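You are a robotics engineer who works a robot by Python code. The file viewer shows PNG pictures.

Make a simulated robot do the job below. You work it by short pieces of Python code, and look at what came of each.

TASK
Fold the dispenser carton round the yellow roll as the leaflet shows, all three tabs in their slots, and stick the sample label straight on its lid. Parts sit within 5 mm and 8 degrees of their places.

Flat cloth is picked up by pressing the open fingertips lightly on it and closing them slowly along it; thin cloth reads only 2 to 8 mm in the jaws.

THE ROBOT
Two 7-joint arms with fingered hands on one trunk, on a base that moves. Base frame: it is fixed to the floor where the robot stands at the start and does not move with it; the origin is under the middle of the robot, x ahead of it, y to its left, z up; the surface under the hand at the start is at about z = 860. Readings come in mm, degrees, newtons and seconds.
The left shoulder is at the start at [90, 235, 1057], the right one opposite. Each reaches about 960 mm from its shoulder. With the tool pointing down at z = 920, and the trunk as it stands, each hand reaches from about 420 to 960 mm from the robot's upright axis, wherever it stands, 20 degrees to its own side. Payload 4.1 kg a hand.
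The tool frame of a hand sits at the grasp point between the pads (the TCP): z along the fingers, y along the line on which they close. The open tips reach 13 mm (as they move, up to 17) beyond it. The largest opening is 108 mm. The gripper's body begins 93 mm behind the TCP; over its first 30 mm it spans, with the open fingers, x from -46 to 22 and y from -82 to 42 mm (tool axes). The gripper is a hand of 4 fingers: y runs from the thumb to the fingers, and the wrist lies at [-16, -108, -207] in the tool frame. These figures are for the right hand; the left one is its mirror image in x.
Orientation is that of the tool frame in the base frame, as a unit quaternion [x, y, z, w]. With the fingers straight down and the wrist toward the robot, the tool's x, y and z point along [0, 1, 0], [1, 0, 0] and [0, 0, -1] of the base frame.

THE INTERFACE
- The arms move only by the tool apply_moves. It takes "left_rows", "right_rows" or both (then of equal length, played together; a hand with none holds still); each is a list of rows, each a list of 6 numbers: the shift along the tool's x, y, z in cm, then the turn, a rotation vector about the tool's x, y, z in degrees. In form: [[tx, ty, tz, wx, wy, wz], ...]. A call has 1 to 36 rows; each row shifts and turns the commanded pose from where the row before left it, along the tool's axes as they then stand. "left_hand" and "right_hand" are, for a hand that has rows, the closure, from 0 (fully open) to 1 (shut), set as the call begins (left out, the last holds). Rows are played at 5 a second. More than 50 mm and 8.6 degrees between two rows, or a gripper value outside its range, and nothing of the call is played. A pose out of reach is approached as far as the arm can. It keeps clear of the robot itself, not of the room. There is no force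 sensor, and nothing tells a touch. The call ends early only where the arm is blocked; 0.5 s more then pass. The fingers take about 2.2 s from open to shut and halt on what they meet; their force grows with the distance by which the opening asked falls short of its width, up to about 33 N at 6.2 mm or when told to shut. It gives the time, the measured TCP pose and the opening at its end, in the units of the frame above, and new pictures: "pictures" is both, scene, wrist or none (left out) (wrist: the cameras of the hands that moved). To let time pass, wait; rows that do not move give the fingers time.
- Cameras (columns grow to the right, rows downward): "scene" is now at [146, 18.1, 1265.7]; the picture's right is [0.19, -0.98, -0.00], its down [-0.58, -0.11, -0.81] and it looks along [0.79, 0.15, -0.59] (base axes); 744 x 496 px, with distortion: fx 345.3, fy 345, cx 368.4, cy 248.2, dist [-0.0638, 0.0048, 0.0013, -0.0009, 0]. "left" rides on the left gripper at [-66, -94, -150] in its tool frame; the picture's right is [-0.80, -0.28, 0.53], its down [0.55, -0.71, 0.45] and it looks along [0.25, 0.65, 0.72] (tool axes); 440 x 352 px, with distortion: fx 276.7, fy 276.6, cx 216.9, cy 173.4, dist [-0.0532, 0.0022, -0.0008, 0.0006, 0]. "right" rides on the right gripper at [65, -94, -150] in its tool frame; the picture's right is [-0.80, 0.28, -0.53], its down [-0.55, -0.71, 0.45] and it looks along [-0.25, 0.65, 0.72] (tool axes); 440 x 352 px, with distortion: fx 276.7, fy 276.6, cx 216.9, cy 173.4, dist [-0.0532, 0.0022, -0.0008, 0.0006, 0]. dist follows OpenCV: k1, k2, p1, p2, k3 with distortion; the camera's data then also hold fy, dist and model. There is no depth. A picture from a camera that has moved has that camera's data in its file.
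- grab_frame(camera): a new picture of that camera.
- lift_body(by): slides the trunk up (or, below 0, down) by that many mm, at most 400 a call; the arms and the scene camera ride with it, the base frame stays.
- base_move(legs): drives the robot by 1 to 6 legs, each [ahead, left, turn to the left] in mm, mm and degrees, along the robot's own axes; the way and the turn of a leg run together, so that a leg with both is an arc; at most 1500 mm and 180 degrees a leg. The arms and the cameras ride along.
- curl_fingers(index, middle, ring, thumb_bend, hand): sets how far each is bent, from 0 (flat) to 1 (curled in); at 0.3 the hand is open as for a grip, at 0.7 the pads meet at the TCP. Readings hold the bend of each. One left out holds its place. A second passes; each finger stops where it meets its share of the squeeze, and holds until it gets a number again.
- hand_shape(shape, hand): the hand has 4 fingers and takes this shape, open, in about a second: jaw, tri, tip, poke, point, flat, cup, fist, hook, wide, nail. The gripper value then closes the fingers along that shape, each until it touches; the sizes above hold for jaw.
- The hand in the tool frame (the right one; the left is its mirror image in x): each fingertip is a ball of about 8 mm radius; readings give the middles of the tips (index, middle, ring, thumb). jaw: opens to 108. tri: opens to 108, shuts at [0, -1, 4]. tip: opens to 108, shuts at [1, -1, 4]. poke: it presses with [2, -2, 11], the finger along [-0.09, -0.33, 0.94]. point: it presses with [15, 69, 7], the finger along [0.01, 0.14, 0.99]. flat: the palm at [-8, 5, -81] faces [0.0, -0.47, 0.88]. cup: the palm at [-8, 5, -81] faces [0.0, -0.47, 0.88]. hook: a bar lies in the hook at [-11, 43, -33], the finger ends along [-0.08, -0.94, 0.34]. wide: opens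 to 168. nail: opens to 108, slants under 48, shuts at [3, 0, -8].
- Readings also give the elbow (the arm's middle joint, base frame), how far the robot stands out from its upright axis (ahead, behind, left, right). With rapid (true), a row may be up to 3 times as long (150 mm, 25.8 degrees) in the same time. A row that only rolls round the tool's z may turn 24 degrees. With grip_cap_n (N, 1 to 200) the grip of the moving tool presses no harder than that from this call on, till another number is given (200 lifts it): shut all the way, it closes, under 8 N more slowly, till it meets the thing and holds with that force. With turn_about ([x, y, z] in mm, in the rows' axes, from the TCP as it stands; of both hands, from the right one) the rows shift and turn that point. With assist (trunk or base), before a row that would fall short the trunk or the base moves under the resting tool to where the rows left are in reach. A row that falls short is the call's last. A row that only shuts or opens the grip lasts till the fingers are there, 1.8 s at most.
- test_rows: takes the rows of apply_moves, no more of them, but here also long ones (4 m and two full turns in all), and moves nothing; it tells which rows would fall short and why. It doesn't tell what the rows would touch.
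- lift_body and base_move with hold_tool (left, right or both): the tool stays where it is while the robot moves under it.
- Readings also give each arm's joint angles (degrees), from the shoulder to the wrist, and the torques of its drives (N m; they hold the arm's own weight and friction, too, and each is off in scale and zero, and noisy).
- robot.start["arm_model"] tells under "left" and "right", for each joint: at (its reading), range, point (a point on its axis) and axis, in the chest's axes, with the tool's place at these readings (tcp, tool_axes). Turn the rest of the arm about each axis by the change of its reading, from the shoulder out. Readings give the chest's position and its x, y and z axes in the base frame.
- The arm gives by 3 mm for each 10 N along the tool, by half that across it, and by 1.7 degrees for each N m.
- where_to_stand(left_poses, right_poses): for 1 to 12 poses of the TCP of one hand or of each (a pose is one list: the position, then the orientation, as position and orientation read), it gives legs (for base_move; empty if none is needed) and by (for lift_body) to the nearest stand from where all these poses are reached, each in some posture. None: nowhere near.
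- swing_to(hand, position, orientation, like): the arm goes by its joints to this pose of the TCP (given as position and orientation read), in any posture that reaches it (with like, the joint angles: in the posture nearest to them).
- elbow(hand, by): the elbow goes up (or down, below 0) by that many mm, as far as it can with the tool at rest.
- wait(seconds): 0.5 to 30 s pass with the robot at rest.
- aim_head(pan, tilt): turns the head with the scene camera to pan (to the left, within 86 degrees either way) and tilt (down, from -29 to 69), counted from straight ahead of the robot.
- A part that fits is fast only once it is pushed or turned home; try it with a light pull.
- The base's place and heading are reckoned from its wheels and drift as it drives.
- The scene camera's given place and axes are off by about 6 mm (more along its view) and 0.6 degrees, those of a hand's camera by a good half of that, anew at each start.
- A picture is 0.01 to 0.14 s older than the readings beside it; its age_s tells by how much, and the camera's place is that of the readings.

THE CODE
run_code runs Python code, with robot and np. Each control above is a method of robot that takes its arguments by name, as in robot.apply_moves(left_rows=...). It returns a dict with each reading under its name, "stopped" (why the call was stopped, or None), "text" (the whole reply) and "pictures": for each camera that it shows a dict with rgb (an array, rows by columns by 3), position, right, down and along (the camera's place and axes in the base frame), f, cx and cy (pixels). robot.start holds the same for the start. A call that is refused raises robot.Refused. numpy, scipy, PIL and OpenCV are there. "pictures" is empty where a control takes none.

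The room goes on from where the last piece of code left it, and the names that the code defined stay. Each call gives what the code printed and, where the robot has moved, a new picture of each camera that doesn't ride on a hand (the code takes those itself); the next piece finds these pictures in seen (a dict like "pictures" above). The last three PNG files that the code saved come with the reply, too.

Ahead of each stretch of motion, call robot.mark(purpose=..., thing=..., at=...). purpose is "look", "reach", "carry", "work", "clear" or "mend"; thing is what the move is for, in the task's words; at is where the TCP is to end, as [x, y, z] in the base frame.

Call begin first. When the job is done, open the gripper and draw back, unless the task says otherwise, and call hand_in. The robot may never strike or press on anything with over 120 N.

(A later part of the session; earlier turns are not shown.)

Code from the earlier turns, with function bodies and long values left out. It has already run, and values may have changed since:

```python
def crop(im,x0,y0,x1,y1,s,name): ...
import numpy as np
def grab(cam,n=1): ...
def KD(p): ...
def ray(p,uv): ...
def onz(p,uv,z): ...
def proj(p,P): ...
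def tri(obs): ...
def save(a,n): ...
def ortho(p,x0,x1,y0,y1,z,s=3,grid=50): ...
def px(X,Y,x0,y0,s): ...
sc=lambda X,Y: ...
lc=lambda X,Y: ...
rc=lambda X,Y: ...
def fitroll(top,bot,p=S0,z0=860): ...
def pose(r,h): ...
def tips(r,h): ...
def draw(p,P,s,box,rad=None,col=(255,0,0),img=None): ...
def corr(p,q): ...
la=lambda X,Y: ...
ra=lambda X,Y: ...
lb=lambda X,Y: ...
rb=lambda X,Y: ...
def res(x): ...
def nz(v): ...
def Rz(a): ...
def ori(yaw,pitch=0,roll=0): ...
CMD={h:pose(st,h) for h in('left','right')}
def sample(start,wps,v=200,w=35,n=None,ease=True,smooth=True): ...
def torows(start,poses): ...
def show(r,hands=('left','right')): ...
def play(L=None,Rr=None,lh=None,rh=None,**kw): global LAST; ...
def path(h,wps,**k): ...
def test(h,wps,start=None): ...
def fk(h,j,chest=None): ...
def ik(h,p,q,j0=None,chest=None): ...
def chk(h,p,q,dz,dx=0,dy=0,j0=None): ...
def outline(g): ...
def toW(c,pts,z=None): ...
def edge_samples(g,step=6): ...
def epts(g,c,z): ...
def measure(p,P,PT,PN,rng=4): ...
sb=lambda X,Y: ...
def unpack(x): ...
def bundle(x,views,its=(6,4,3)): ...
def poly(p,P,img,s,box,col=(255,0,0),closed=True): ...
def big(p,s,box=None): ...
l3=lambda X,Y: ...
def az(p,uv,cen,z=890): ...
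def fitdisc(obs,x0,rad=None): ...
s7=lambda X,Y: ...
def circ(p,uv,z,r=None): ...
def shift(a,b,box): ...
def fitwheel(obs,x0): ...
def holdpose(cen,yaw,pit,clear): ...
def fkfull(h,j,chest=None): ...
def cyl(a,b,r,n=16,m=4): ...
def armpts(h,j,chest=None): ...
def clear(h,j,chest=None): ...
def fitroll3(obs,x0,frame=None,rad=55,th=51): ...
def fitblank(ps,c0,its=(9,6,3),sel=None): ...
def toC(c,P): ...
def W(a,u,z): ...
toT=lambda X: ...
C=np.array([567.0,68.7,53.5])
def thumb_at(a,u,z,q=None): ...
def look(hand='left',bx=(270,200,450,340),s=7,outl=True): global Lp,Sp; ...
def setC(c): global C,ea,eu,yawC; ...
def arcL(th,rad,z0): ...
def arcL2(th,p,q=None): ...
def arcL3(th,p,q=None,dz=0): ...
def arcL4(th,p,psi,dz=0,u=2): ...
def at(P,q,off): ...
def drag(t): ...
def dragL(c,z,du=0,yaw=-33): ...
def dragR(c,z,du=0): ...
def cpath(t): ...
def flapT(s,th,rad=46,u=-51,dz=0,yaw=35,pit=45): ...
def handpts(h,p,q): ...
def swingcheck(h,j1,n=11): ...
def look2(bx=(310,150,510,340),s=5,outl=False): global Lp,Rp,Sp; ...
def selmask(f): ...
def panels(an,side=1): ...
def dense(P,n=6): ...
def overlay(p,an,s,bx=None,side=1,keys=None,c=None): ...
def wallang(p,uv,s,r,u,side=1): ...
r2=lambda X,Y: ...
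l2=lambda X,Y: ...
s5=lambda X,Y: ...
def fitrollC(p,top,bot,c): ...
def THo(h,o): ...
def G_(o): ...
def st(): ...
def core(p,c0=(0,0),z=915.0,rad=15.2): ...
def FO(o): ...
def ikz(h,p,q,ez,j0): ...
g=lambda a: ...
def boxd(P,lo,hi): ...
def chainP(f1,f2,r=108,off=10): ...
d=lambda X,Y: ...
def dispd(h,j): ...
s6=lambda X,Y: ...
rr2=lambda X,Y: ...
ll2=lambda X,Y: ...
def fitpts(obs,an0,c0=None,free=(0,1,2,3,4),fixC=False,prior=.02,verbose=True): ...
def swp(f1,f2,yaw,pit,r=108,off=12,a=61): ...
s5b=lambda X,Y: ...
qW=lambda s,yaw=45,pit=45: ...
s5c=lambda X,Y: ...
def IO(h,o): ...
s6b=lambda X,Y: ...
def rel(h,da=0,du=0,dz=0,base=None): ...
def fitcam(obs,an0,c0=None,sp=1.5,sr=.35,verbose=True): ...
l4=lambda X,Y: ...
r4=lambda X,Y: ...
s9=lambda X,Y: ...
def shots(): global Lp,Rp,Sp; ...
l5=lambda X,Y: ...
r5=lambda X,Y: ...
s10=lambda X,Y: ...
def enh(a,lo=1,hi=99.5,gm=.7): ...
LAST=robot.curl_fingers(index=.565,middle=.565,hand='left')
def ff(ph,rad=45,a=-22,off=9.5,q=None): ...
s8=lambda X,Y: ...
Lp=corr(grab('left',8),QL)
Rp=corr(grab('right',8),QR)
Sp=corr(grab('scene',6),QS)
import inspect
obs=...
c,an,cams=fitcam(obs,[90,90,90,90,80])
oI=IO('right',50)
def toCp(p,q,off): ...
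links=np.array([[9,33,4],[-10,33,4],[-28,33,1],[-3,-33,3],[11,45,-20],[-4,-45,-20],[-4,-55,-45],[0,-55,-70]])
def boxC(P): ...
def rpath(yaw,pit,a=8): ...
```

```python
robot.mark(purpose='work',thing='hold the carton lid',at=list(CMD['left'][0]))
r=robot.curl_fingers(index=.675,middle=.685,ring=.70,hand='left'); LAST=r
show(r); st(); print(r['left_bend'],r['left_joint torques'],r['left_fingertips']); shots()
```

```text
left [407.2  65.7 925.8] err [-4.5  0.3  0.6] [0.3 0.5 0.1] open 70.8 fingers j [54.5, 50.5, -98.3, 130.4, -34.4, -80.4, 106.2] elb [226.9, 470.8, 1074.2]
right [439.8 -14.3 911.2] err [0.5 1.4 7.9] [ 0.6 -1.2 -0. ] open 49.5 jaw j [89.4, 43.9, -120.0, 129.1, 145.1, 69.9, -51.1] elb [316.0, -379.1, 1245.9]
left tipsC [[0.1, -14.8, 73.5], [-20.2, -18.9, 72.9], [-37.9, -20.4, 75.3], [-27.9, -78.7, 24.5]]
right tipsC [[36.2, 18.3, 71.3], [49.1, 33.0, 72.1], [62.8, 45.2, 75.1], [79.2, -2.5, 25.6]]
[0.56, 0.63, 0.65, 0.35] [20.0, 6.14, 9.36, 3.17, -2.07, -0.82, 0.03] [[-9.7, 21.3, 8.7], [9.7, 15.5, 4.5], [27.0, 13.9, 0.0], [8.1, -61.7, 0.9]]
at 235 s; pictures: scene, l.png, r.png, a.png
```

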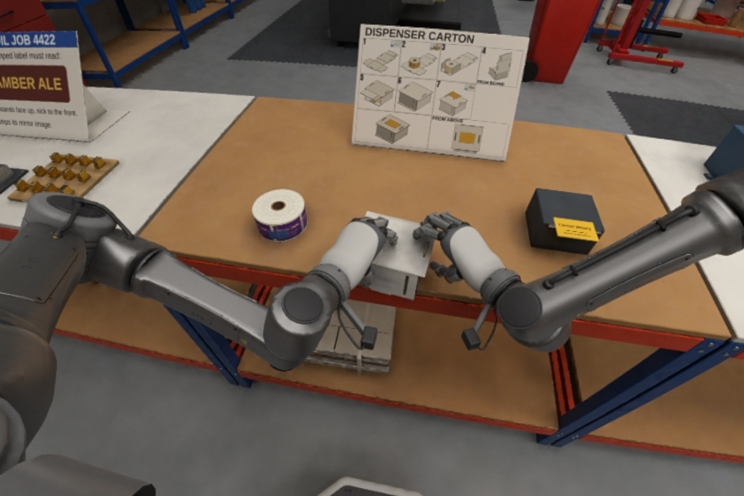

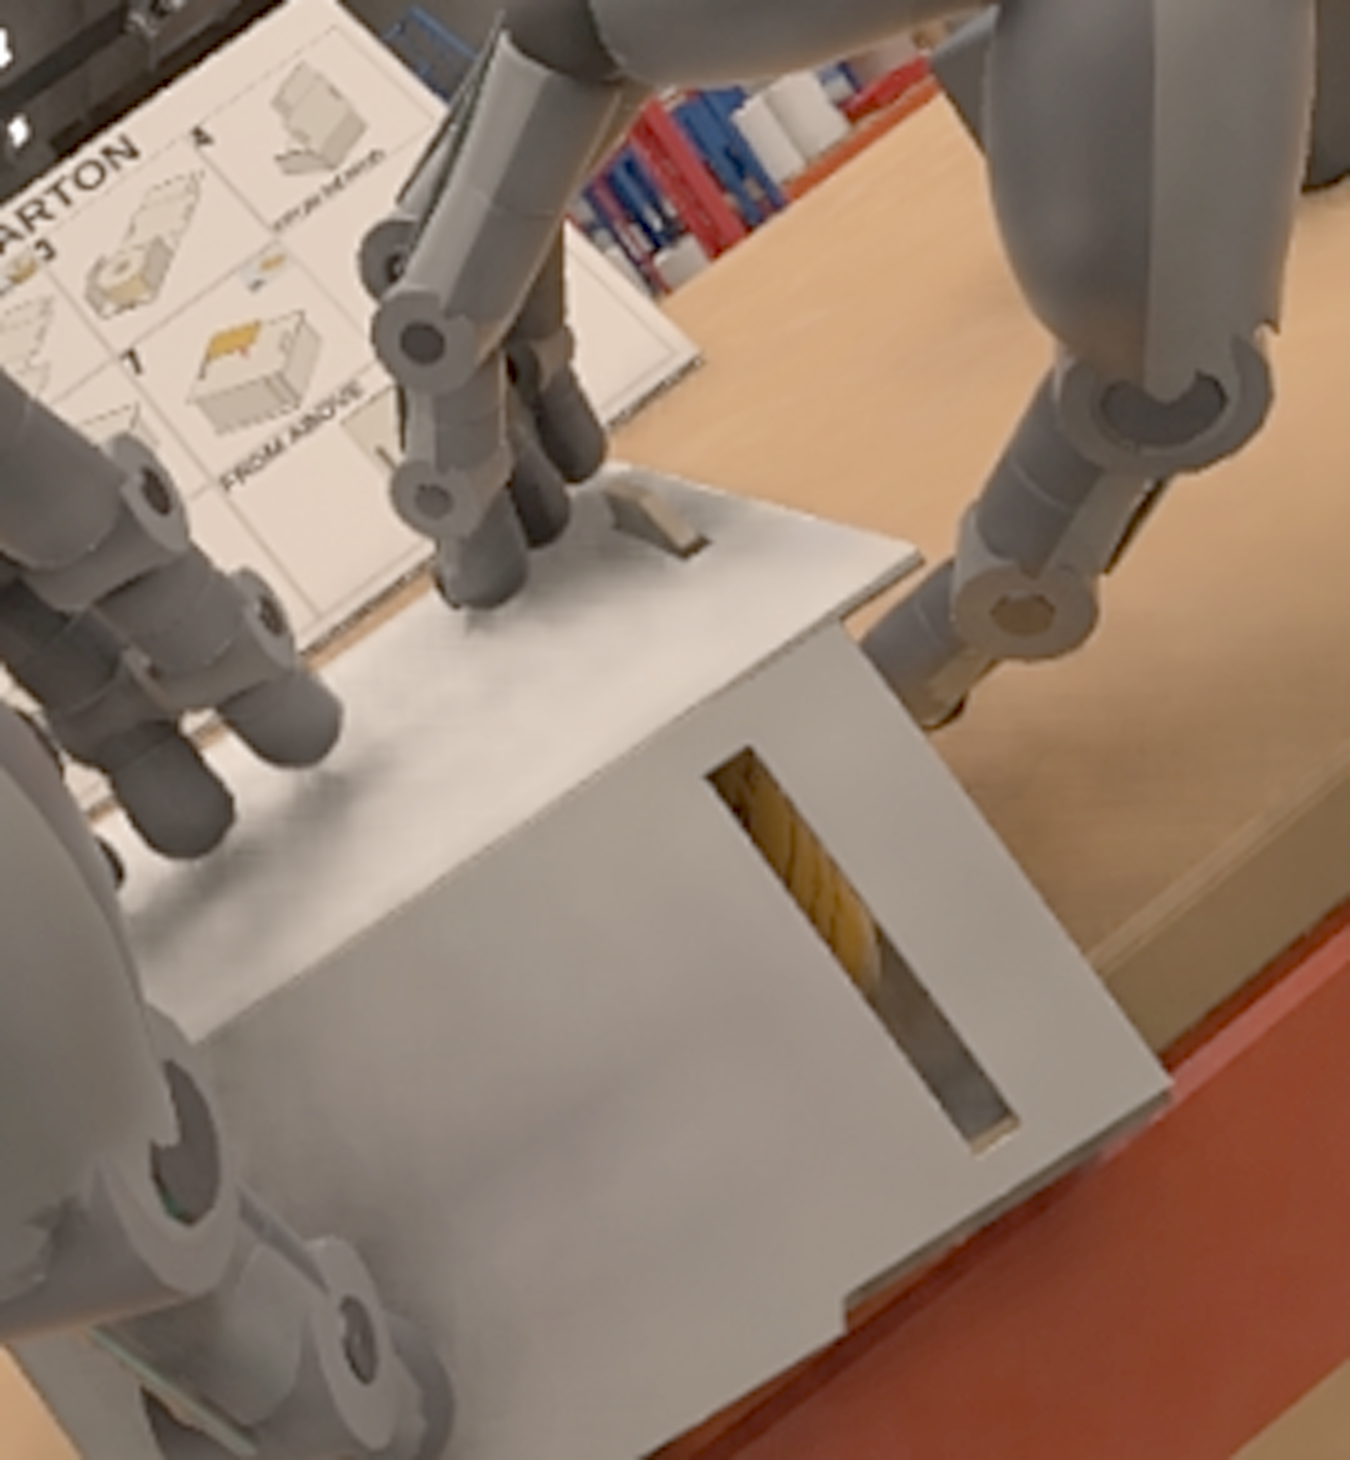

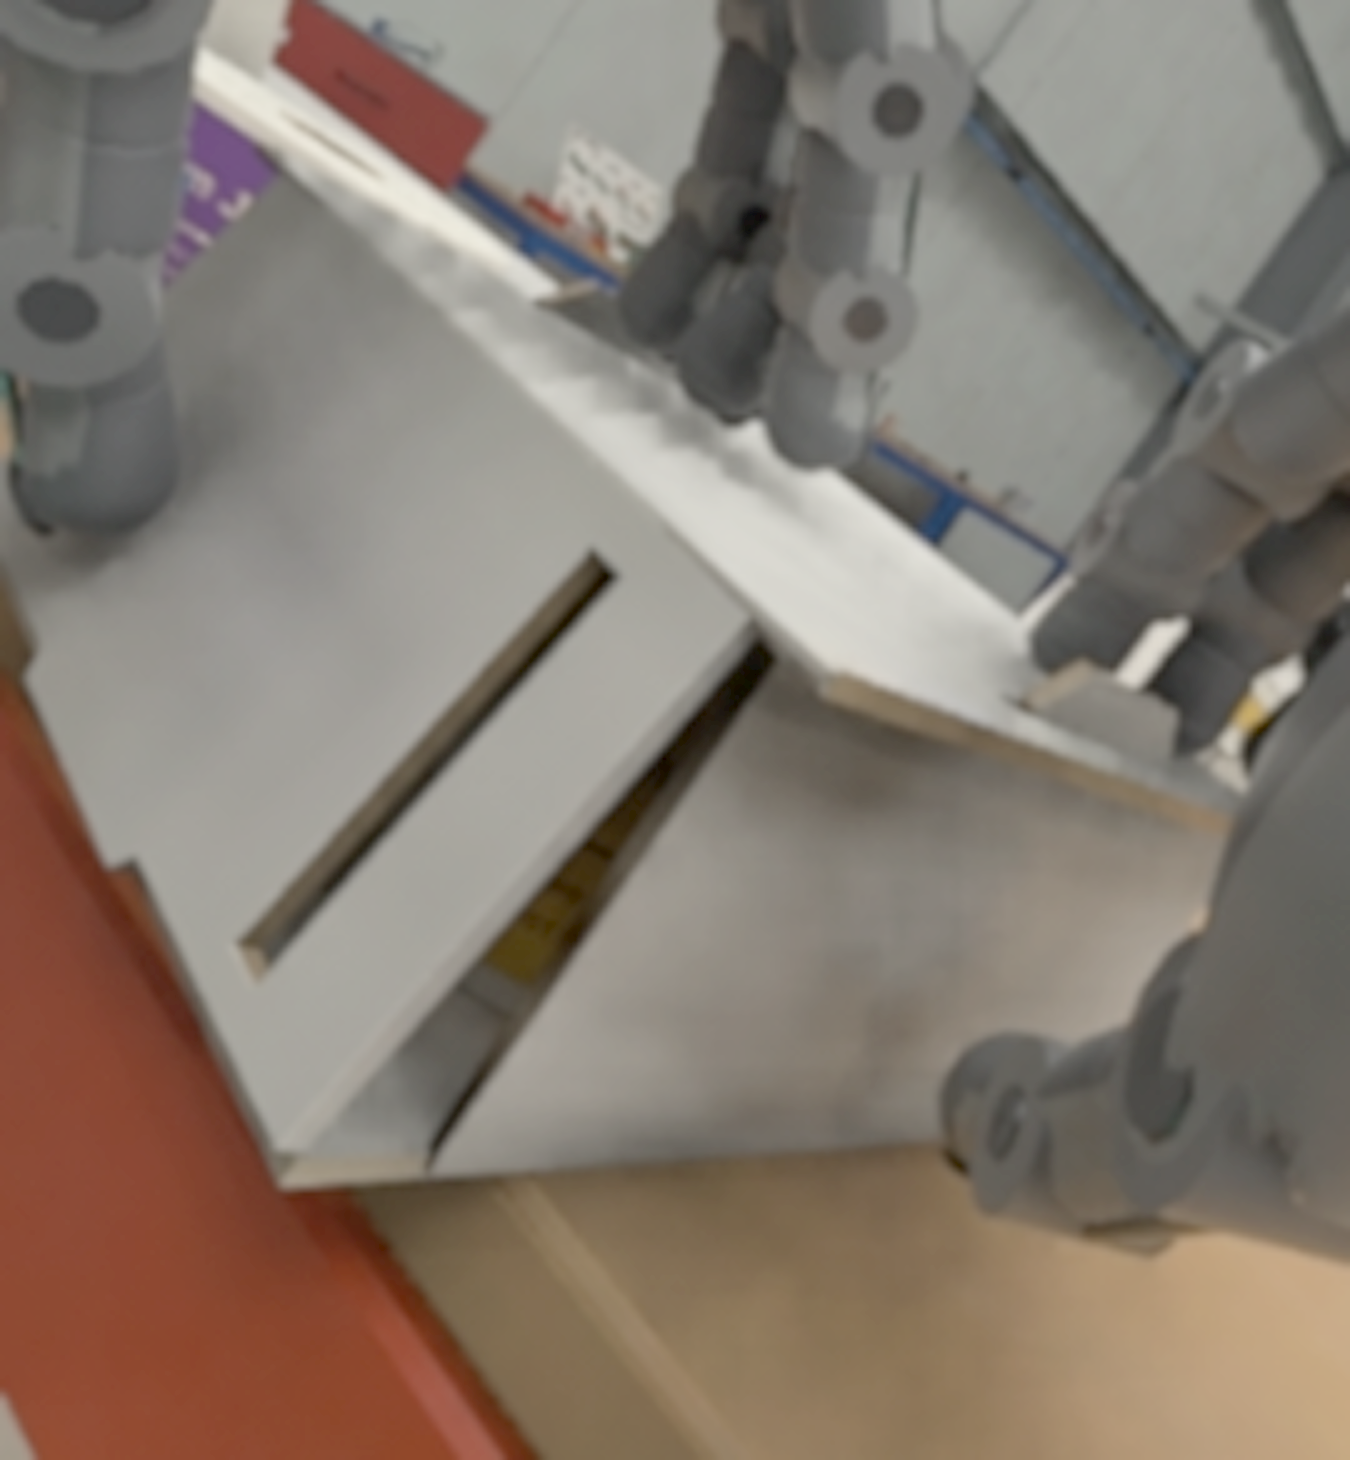

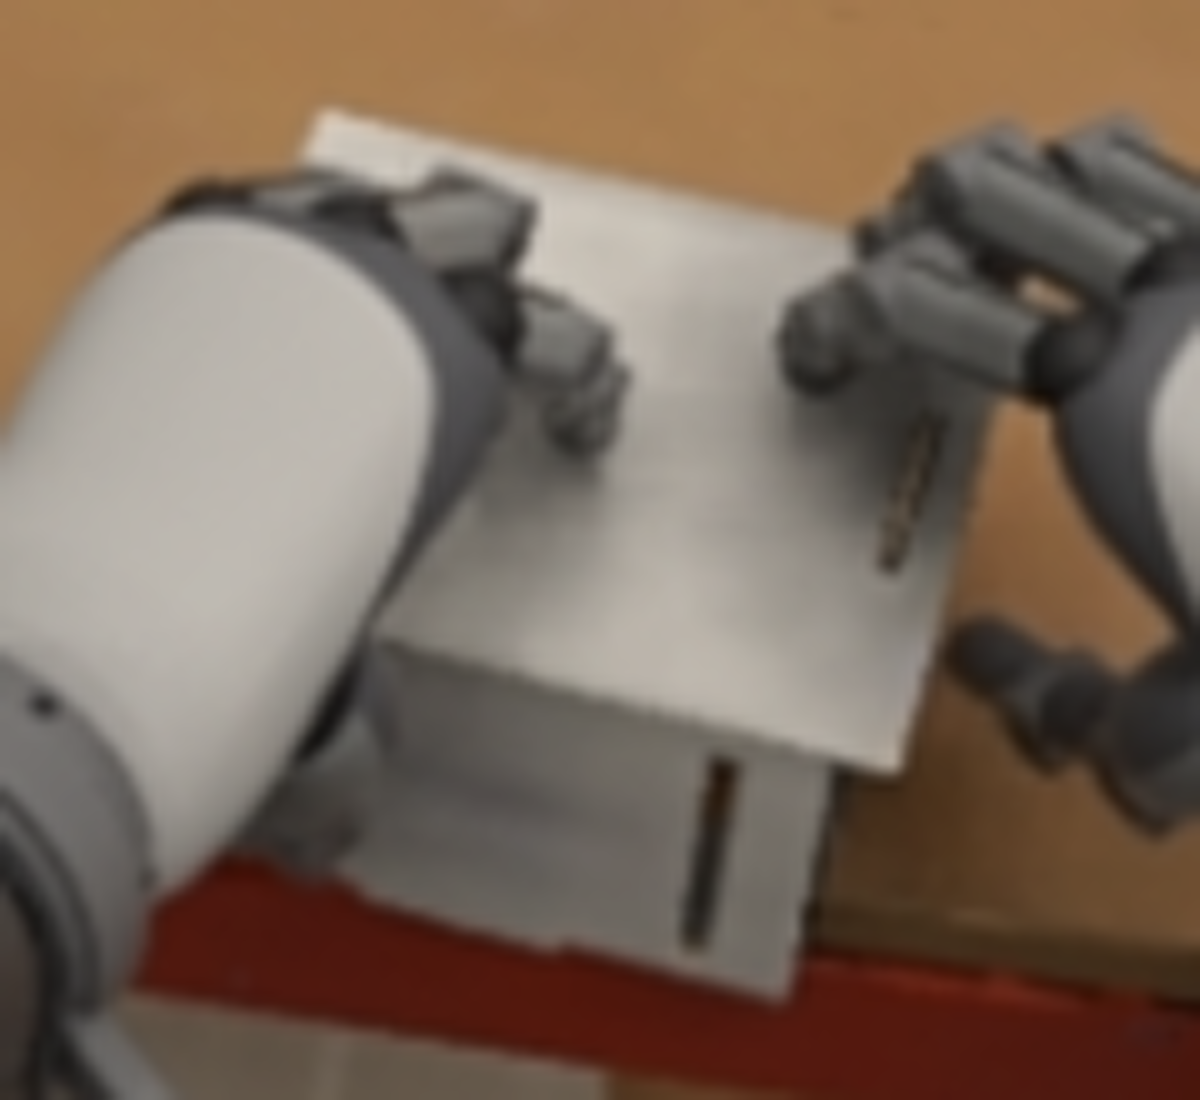

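```python
r=robot.grab_frame(camera='left'); print([k for k in r]); print(r['text'][:1200])
```

```text
['stopped', 'text', 'taken', 'pictures']
taken
at 235 s; pictures: none, as the robot has not moved
```

```python
wp=rpath(85,28)
wp=[wp[0],wp[1],at(W(24,88,80),ori(C[2]+78,30),oI)]
ps=path('right',wp,v=120,w=30)
ps=[CMD['right']]+ps
L=[rel('left',0,0,-2.5)]
robot.mark(purpose='reach',thing='carton back wall, as a backstop',at=list(wp[-1][0]))
r=play(L=L,Rr=ps); st(); print(r['left_bend'],r['left_joint torques']); shots()
```

```text
left [409.3  63.6 928.4] err [-2.4 -1.8  5.7] [ 0.1 -0.1 -0. ] open 58.8 fingers j [54.2, 50.3, -98.2, 130.0, -35.4, -80.6, 106.3] elb [228.4, 470.7, 1074.3]
right [519.2 -19.2 927. ] err [-2.3  0.3  0.2] [ 0.  -0.  -0.1] open 50.7 jaw j [89.1, 51.8, -112.1, 107.2, 92.9, 14.8, -4.3] elb [288.4, -423.7, 1258.0]
left tipsC [[-1.5, -23.2, 72.9], [-19.7, -21.3, 72.7], [-37.2, -21.3, 73.8], [-25.1, -75.5, 27.1]]
right tipsC [[23.5, 85.4, 80.3], [28.7, 103.7, 80.2], [33.1, 121.6, 83.2], [82.5, 85.3, 48.1]]
[0.67, 0.68, 0.7, 0.36] [13.91, 5.81, 4.5, 2.67, 0.24, -0.11, -0.11]
at 238 s; pictures: scene, l.png, r.png, a.png
```

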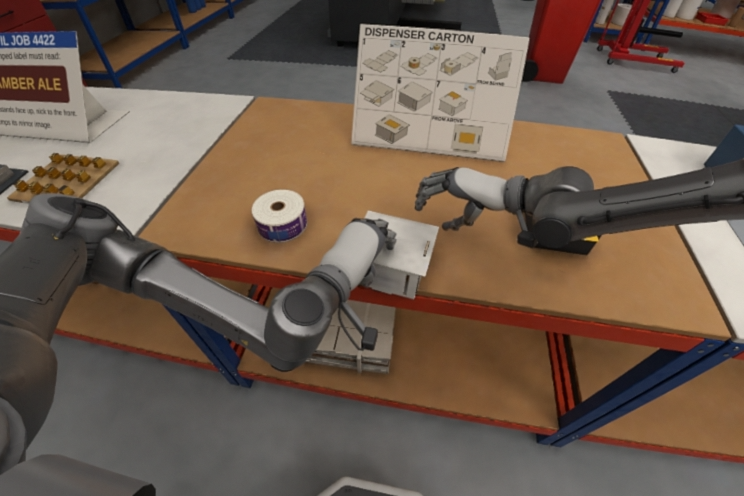

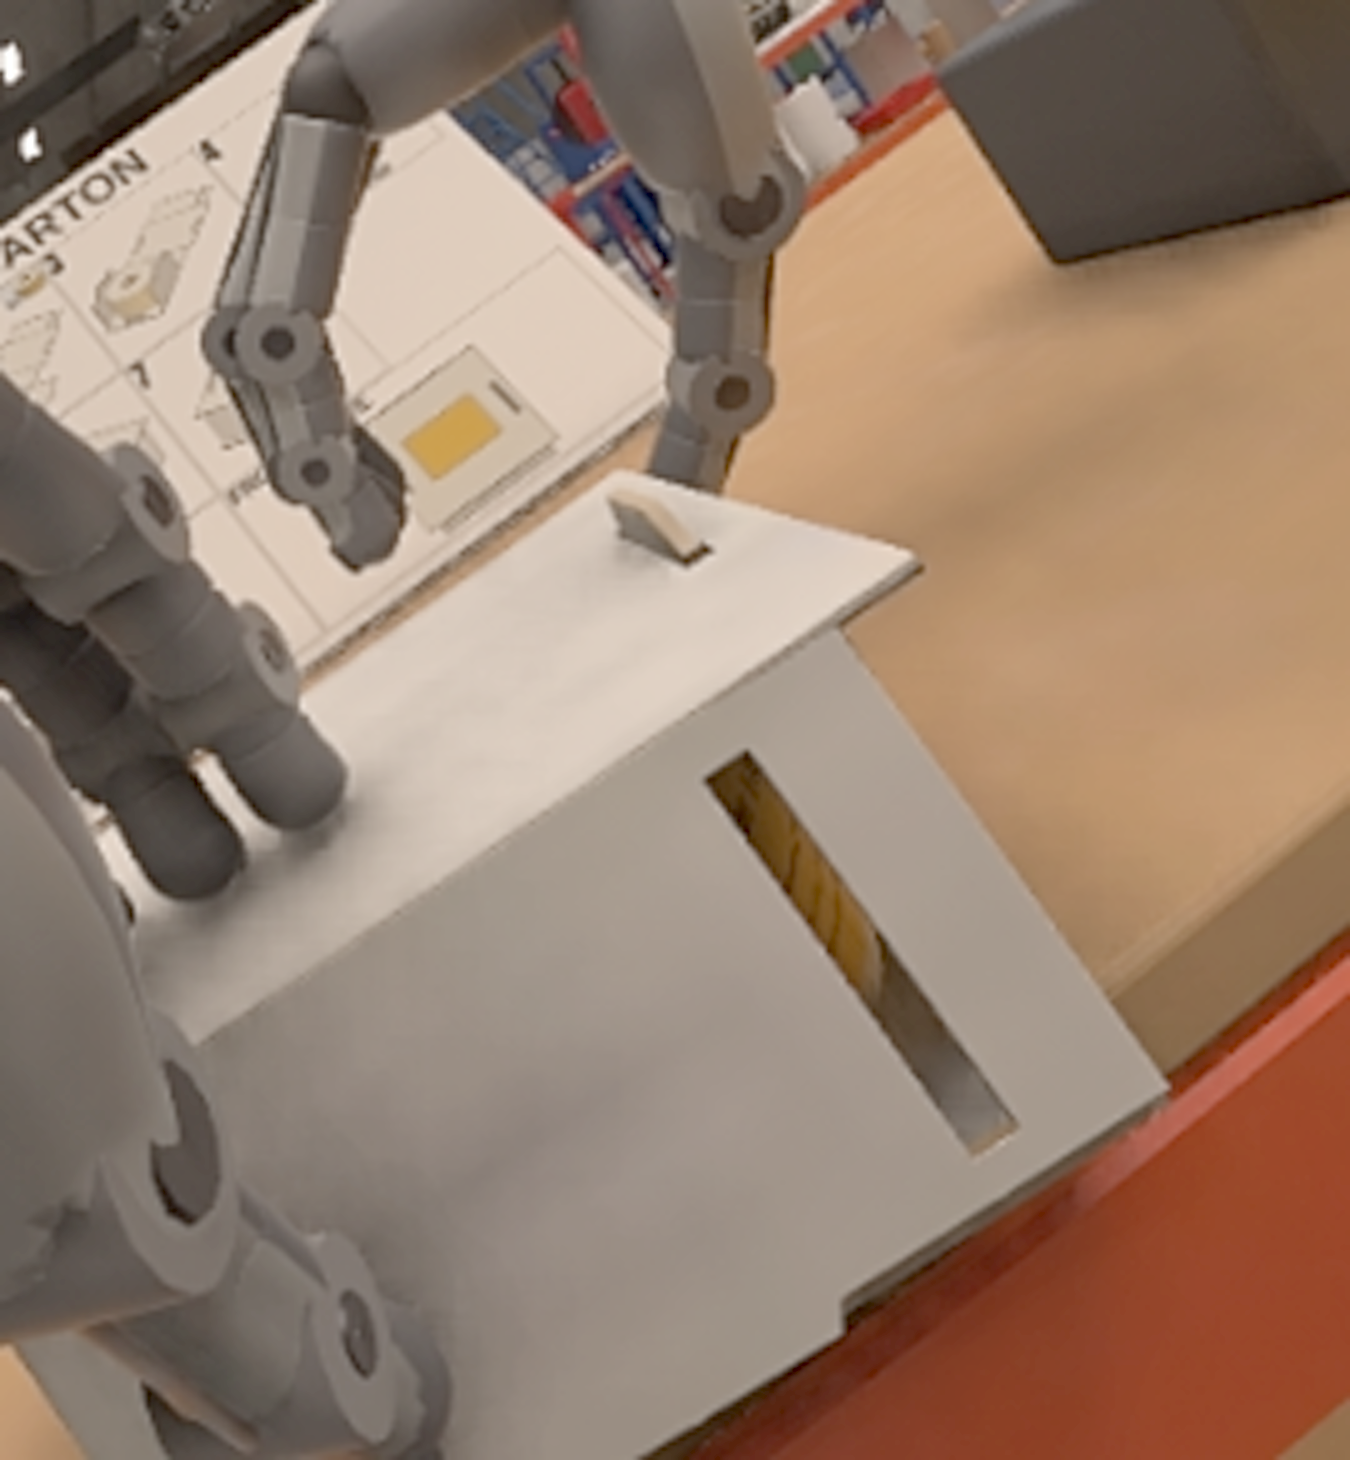

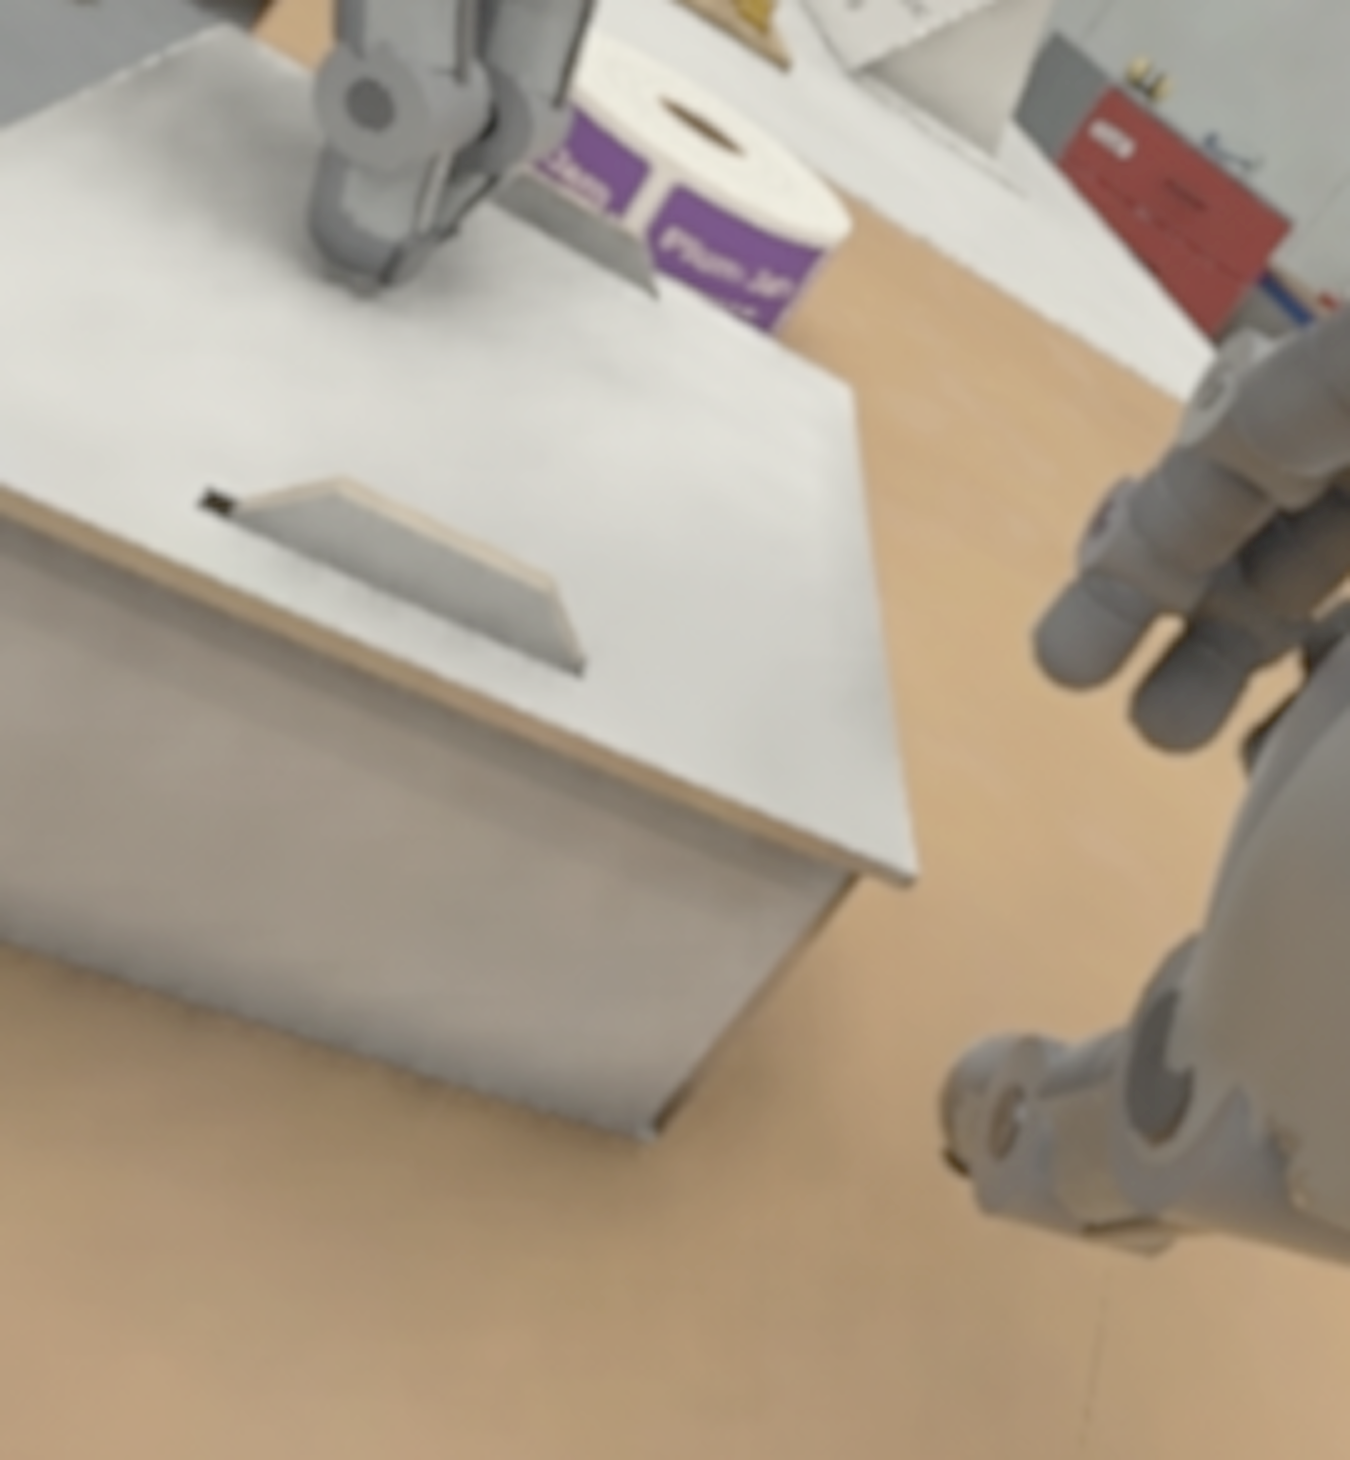

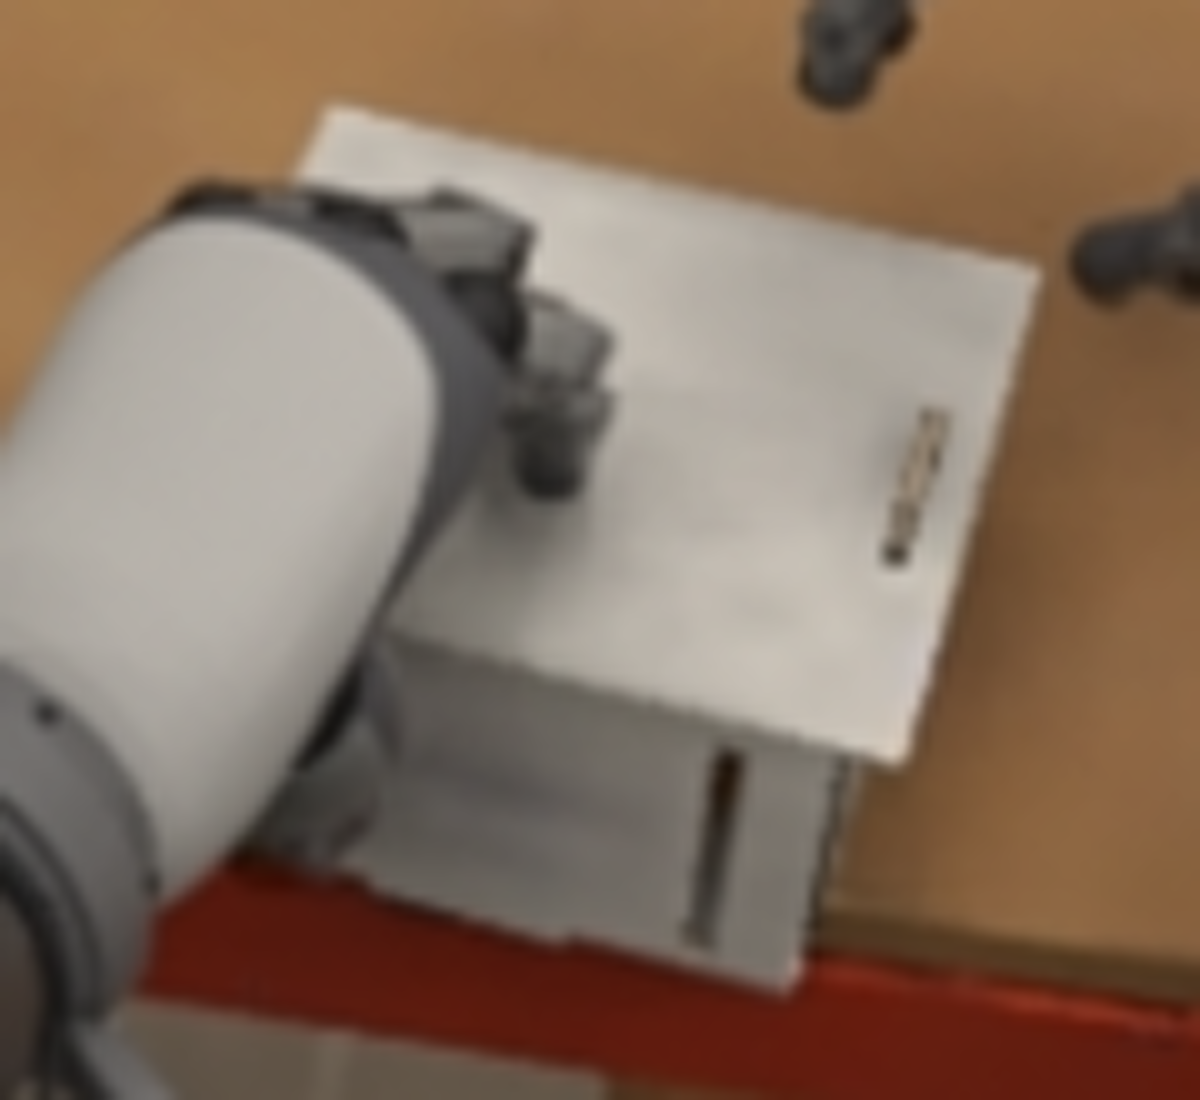

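```python
obs=[(Sp,s10(333,103),'lid',0,-1),(Sp,s10(1042,268),'lid',1,-1),(Sp,s10(903,765),'lid',2,-1),(Sp,s10(793,993),'front',2,-1),
(Rp,r5(228,28),'lid',3,-1),(Rp,r5(853,387),'lid',0,-1),(Rp,r5(917,875),'lid',1,-1),(Rp,r5(645,1138),'base',2,-1),
(Lp,l5(915,553),'lid',2,-1),(Lp,l5(620,470),'lid',1,-1),(Lp,l5(1168,1085),'front',2,-1)]
c,an,cams=fitcam(obs,[90,90,90,90,80])
print(toC(c,tips(LAST,'left')).round(1),toC(c,tips(LAST,'right')).round(1))
print(toC(c,CMD['right'][0]+CMD['right'][1].apply(oI)))
```

```text
C [441.1  48.6  -7.9] an [90.  90.  89.3 91.  80.6] +- [50.   50.    0.65  0.65  1.14] res px [0.1 0.1 0.1 0.2 0.5 1.1 0.4 0.6 0.3 0.1 0.2]
[[ -1.  -24.3  72.9]
 [-19.2 -22.5  72.7]
 [-36.7 -22.4  73.8]
 [-24.6 -76.6  27.1]] [[ 24.2  84.2  80.3]
 [ 29.4 102.5  80.2]
 [ 33.8 120.3  83.2]
 [ 83.2  84.   48.1]]
[[24.70020513 86.78520709 80.        ]]
at 238 s; pictures: none, as the robot has not moved
```

```python
setC(c)
qB=ori(C[2]+86,28)
wp=[at(W(5,81,60),qB,oI),at(W(0,77,51),qB,oI),at(W(0,73,50),qB,oI)]
ps=path('right',wp,v=70,w=30)
robot.mark(purpose='reach',thing='carton back wall, as a backstop',at=list(wp[-1][0]))
r=play(Rr=ps); st(); print(r['right_joint torques']); shots()
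```

```text
right [514.6   8.1 897.7] err [-1.   1.7 -0.1] [ 0.2 -0.1  0.1] open 50.7 jaw j [90.9, 44.0, -121.6, 98.8, 70.0, 23.7, 16.8] elb [312.7, -376.9, 1255.9]
left tipsC [[-1.0, -24.3, 72.9], [-19.2, -22.5, 72.7], [-36.7, -22.4, 73.7], [-24.6, -76.7, 27.2]]
right tipsC [[-1.9, 71.2, 50.0], [0.6, 90.1, 50.0], [2.3, 108.4, 52.9], [57.5, 79.6, 19.6]]
[25.2, 8.45, 8.53, -1.75, -0.52, 1.06, 0.07]
at 239 s; pictures: scene, l.png, r.png, a.png
```

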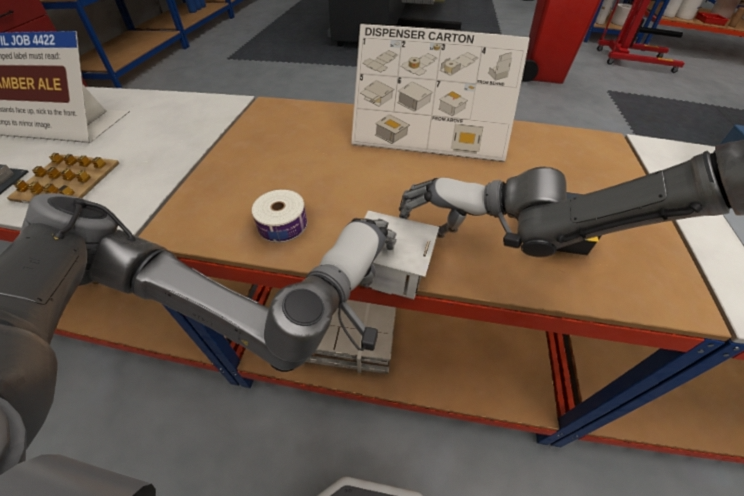

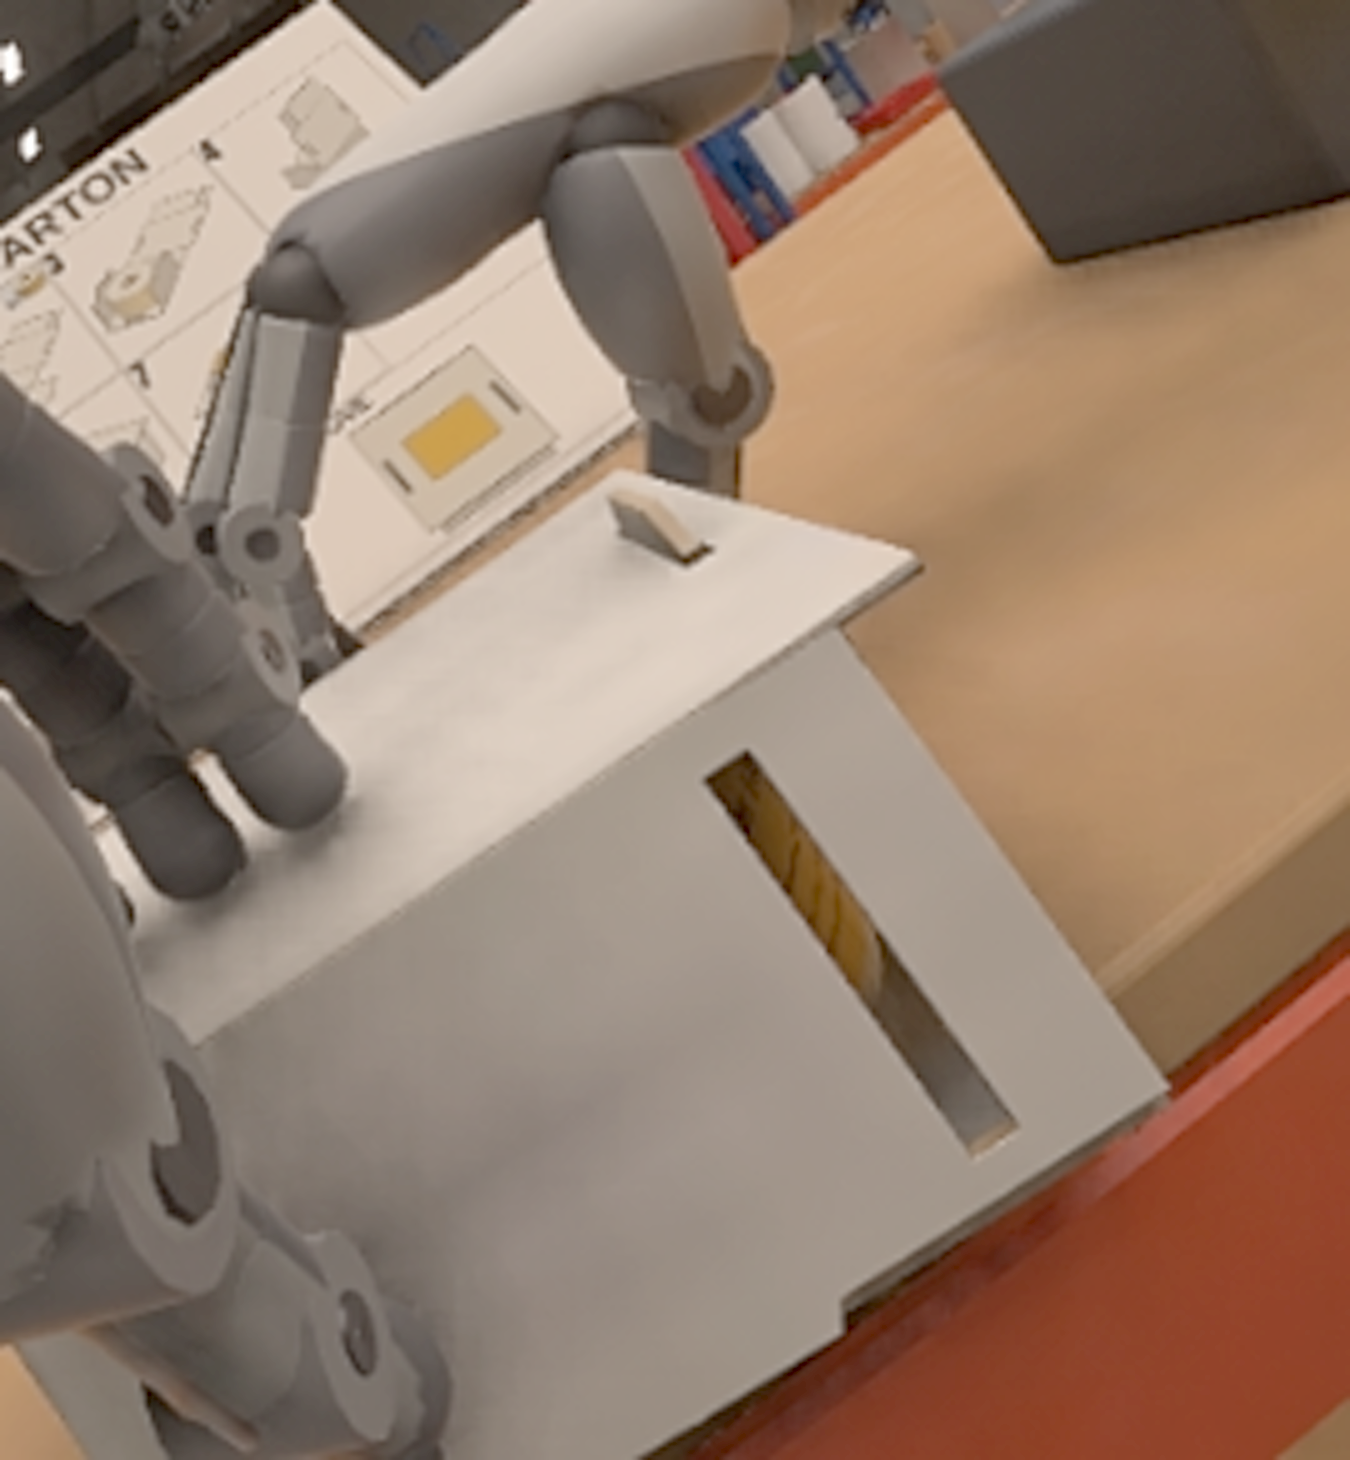

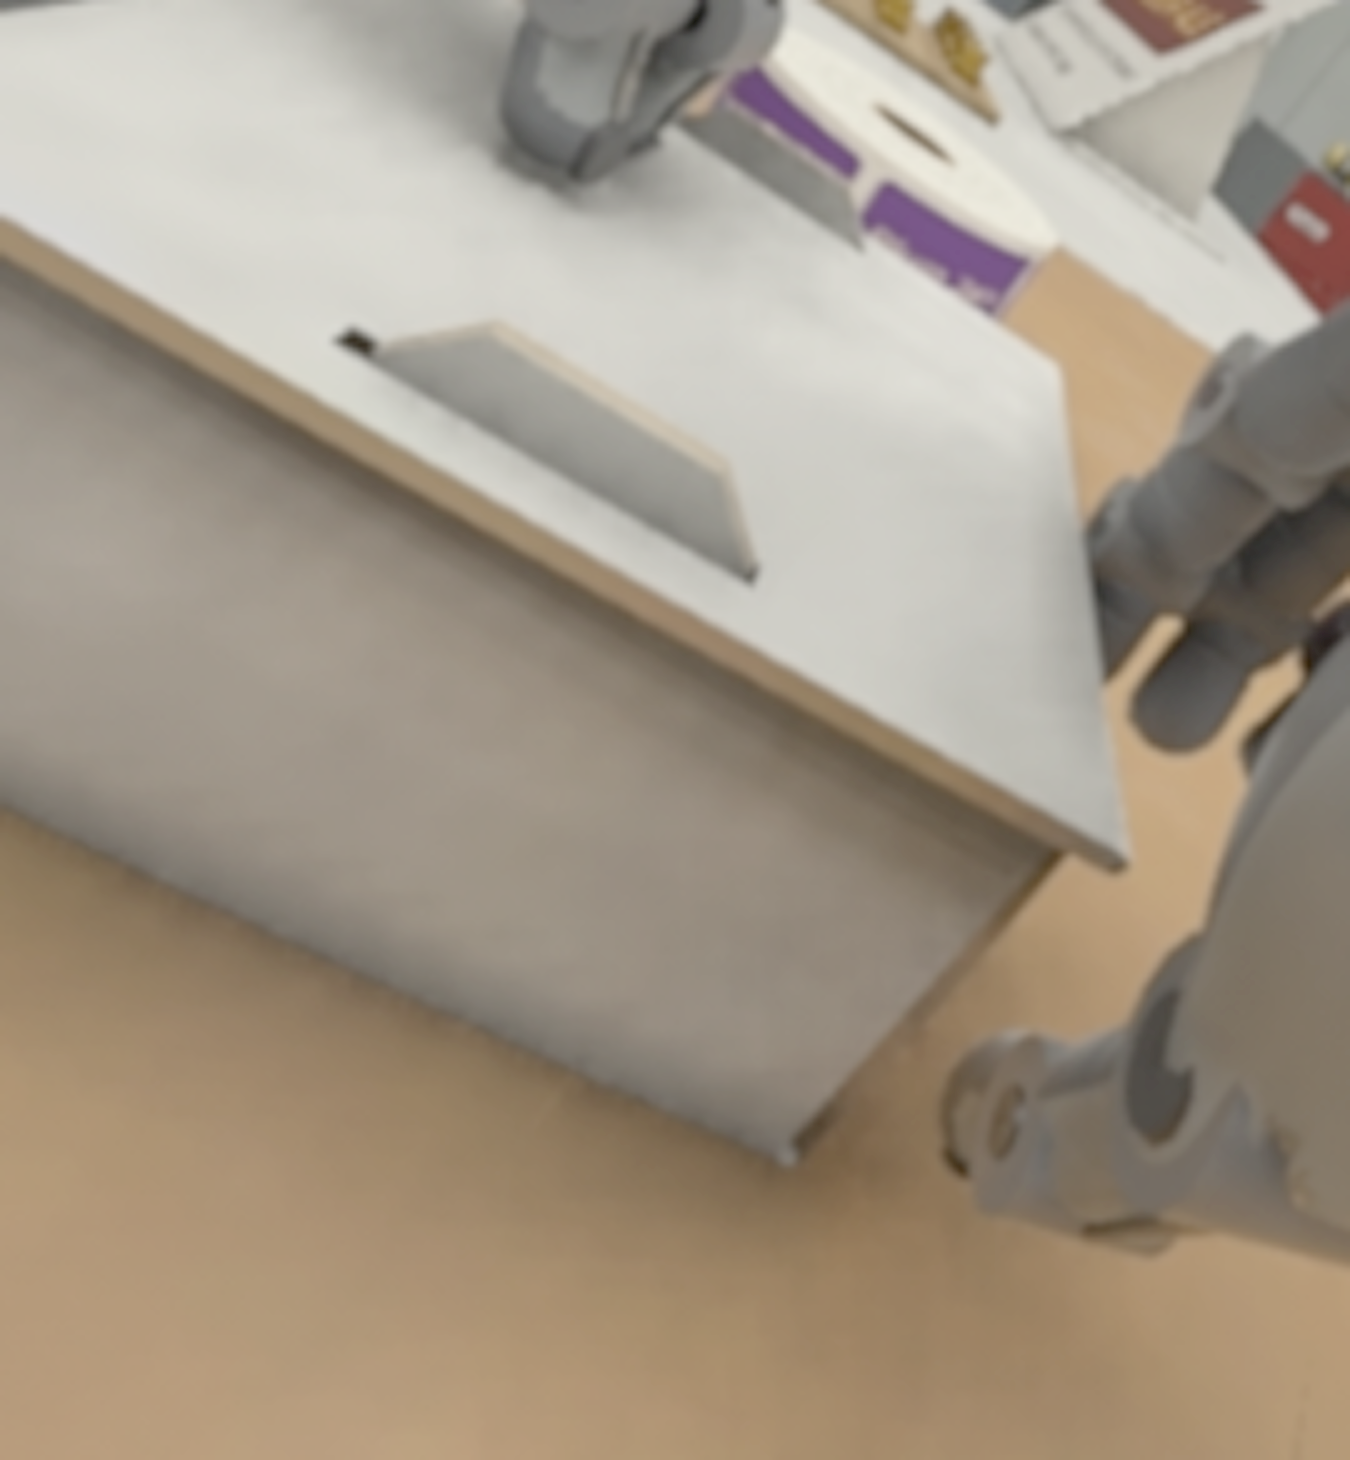

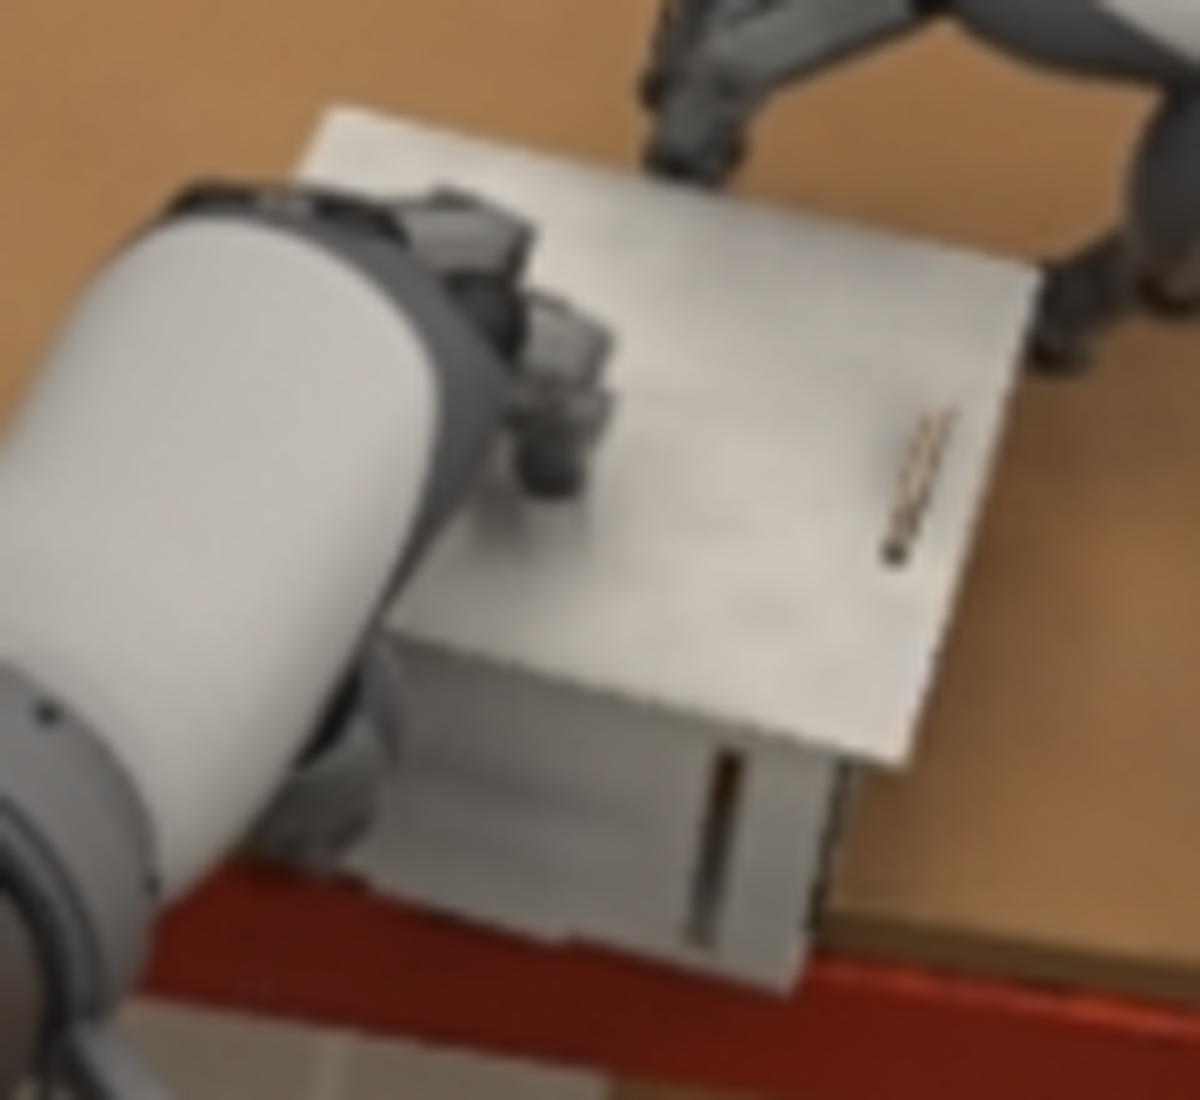

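```python
w=[rel('left',0,0.5,5),rel('left',0,1.5,8),rel('left',0,2.5,10.5)]
robot.mark(purpose='work',thing='front flap tab into its slot',at=list(w[-1][0]))
r=play(L=w); st(); print(r['left_joint torques'],r['right_joint torques']); shots()
```

```text
left [412.4  63.4 935.4] err [-1.7 -1.6  2.2] [-0.   0.2 -0. ] open 57.2 fingers j [55.7, 50.7, -98.1, 131.3, -33.6, -81.0, 106.1] elb [232.0, 469.5, 1079.8]
left tipsC [[-1.2, -21.2, 79.9], [-19.0, -18.6, 80.5], [-37.0, -19.3, 80.6], [-24.0, -71.9, 36.2]]
right tipsC [[-0.1, 73.0, 50.0], [1.0, 91.2, 50.4], [2.7, 109.5, 53.3], [57.9, 80.4, 20.1]]
[16.93, 6.83, 7.97, 3.6, -1.46, -0.84, -0.17] [24.17, 7.91, 8.34, -0.29, -0.75, 1.06, 0.01]
at 240 s; pictures: scene, l.png, r.png, a.png
```

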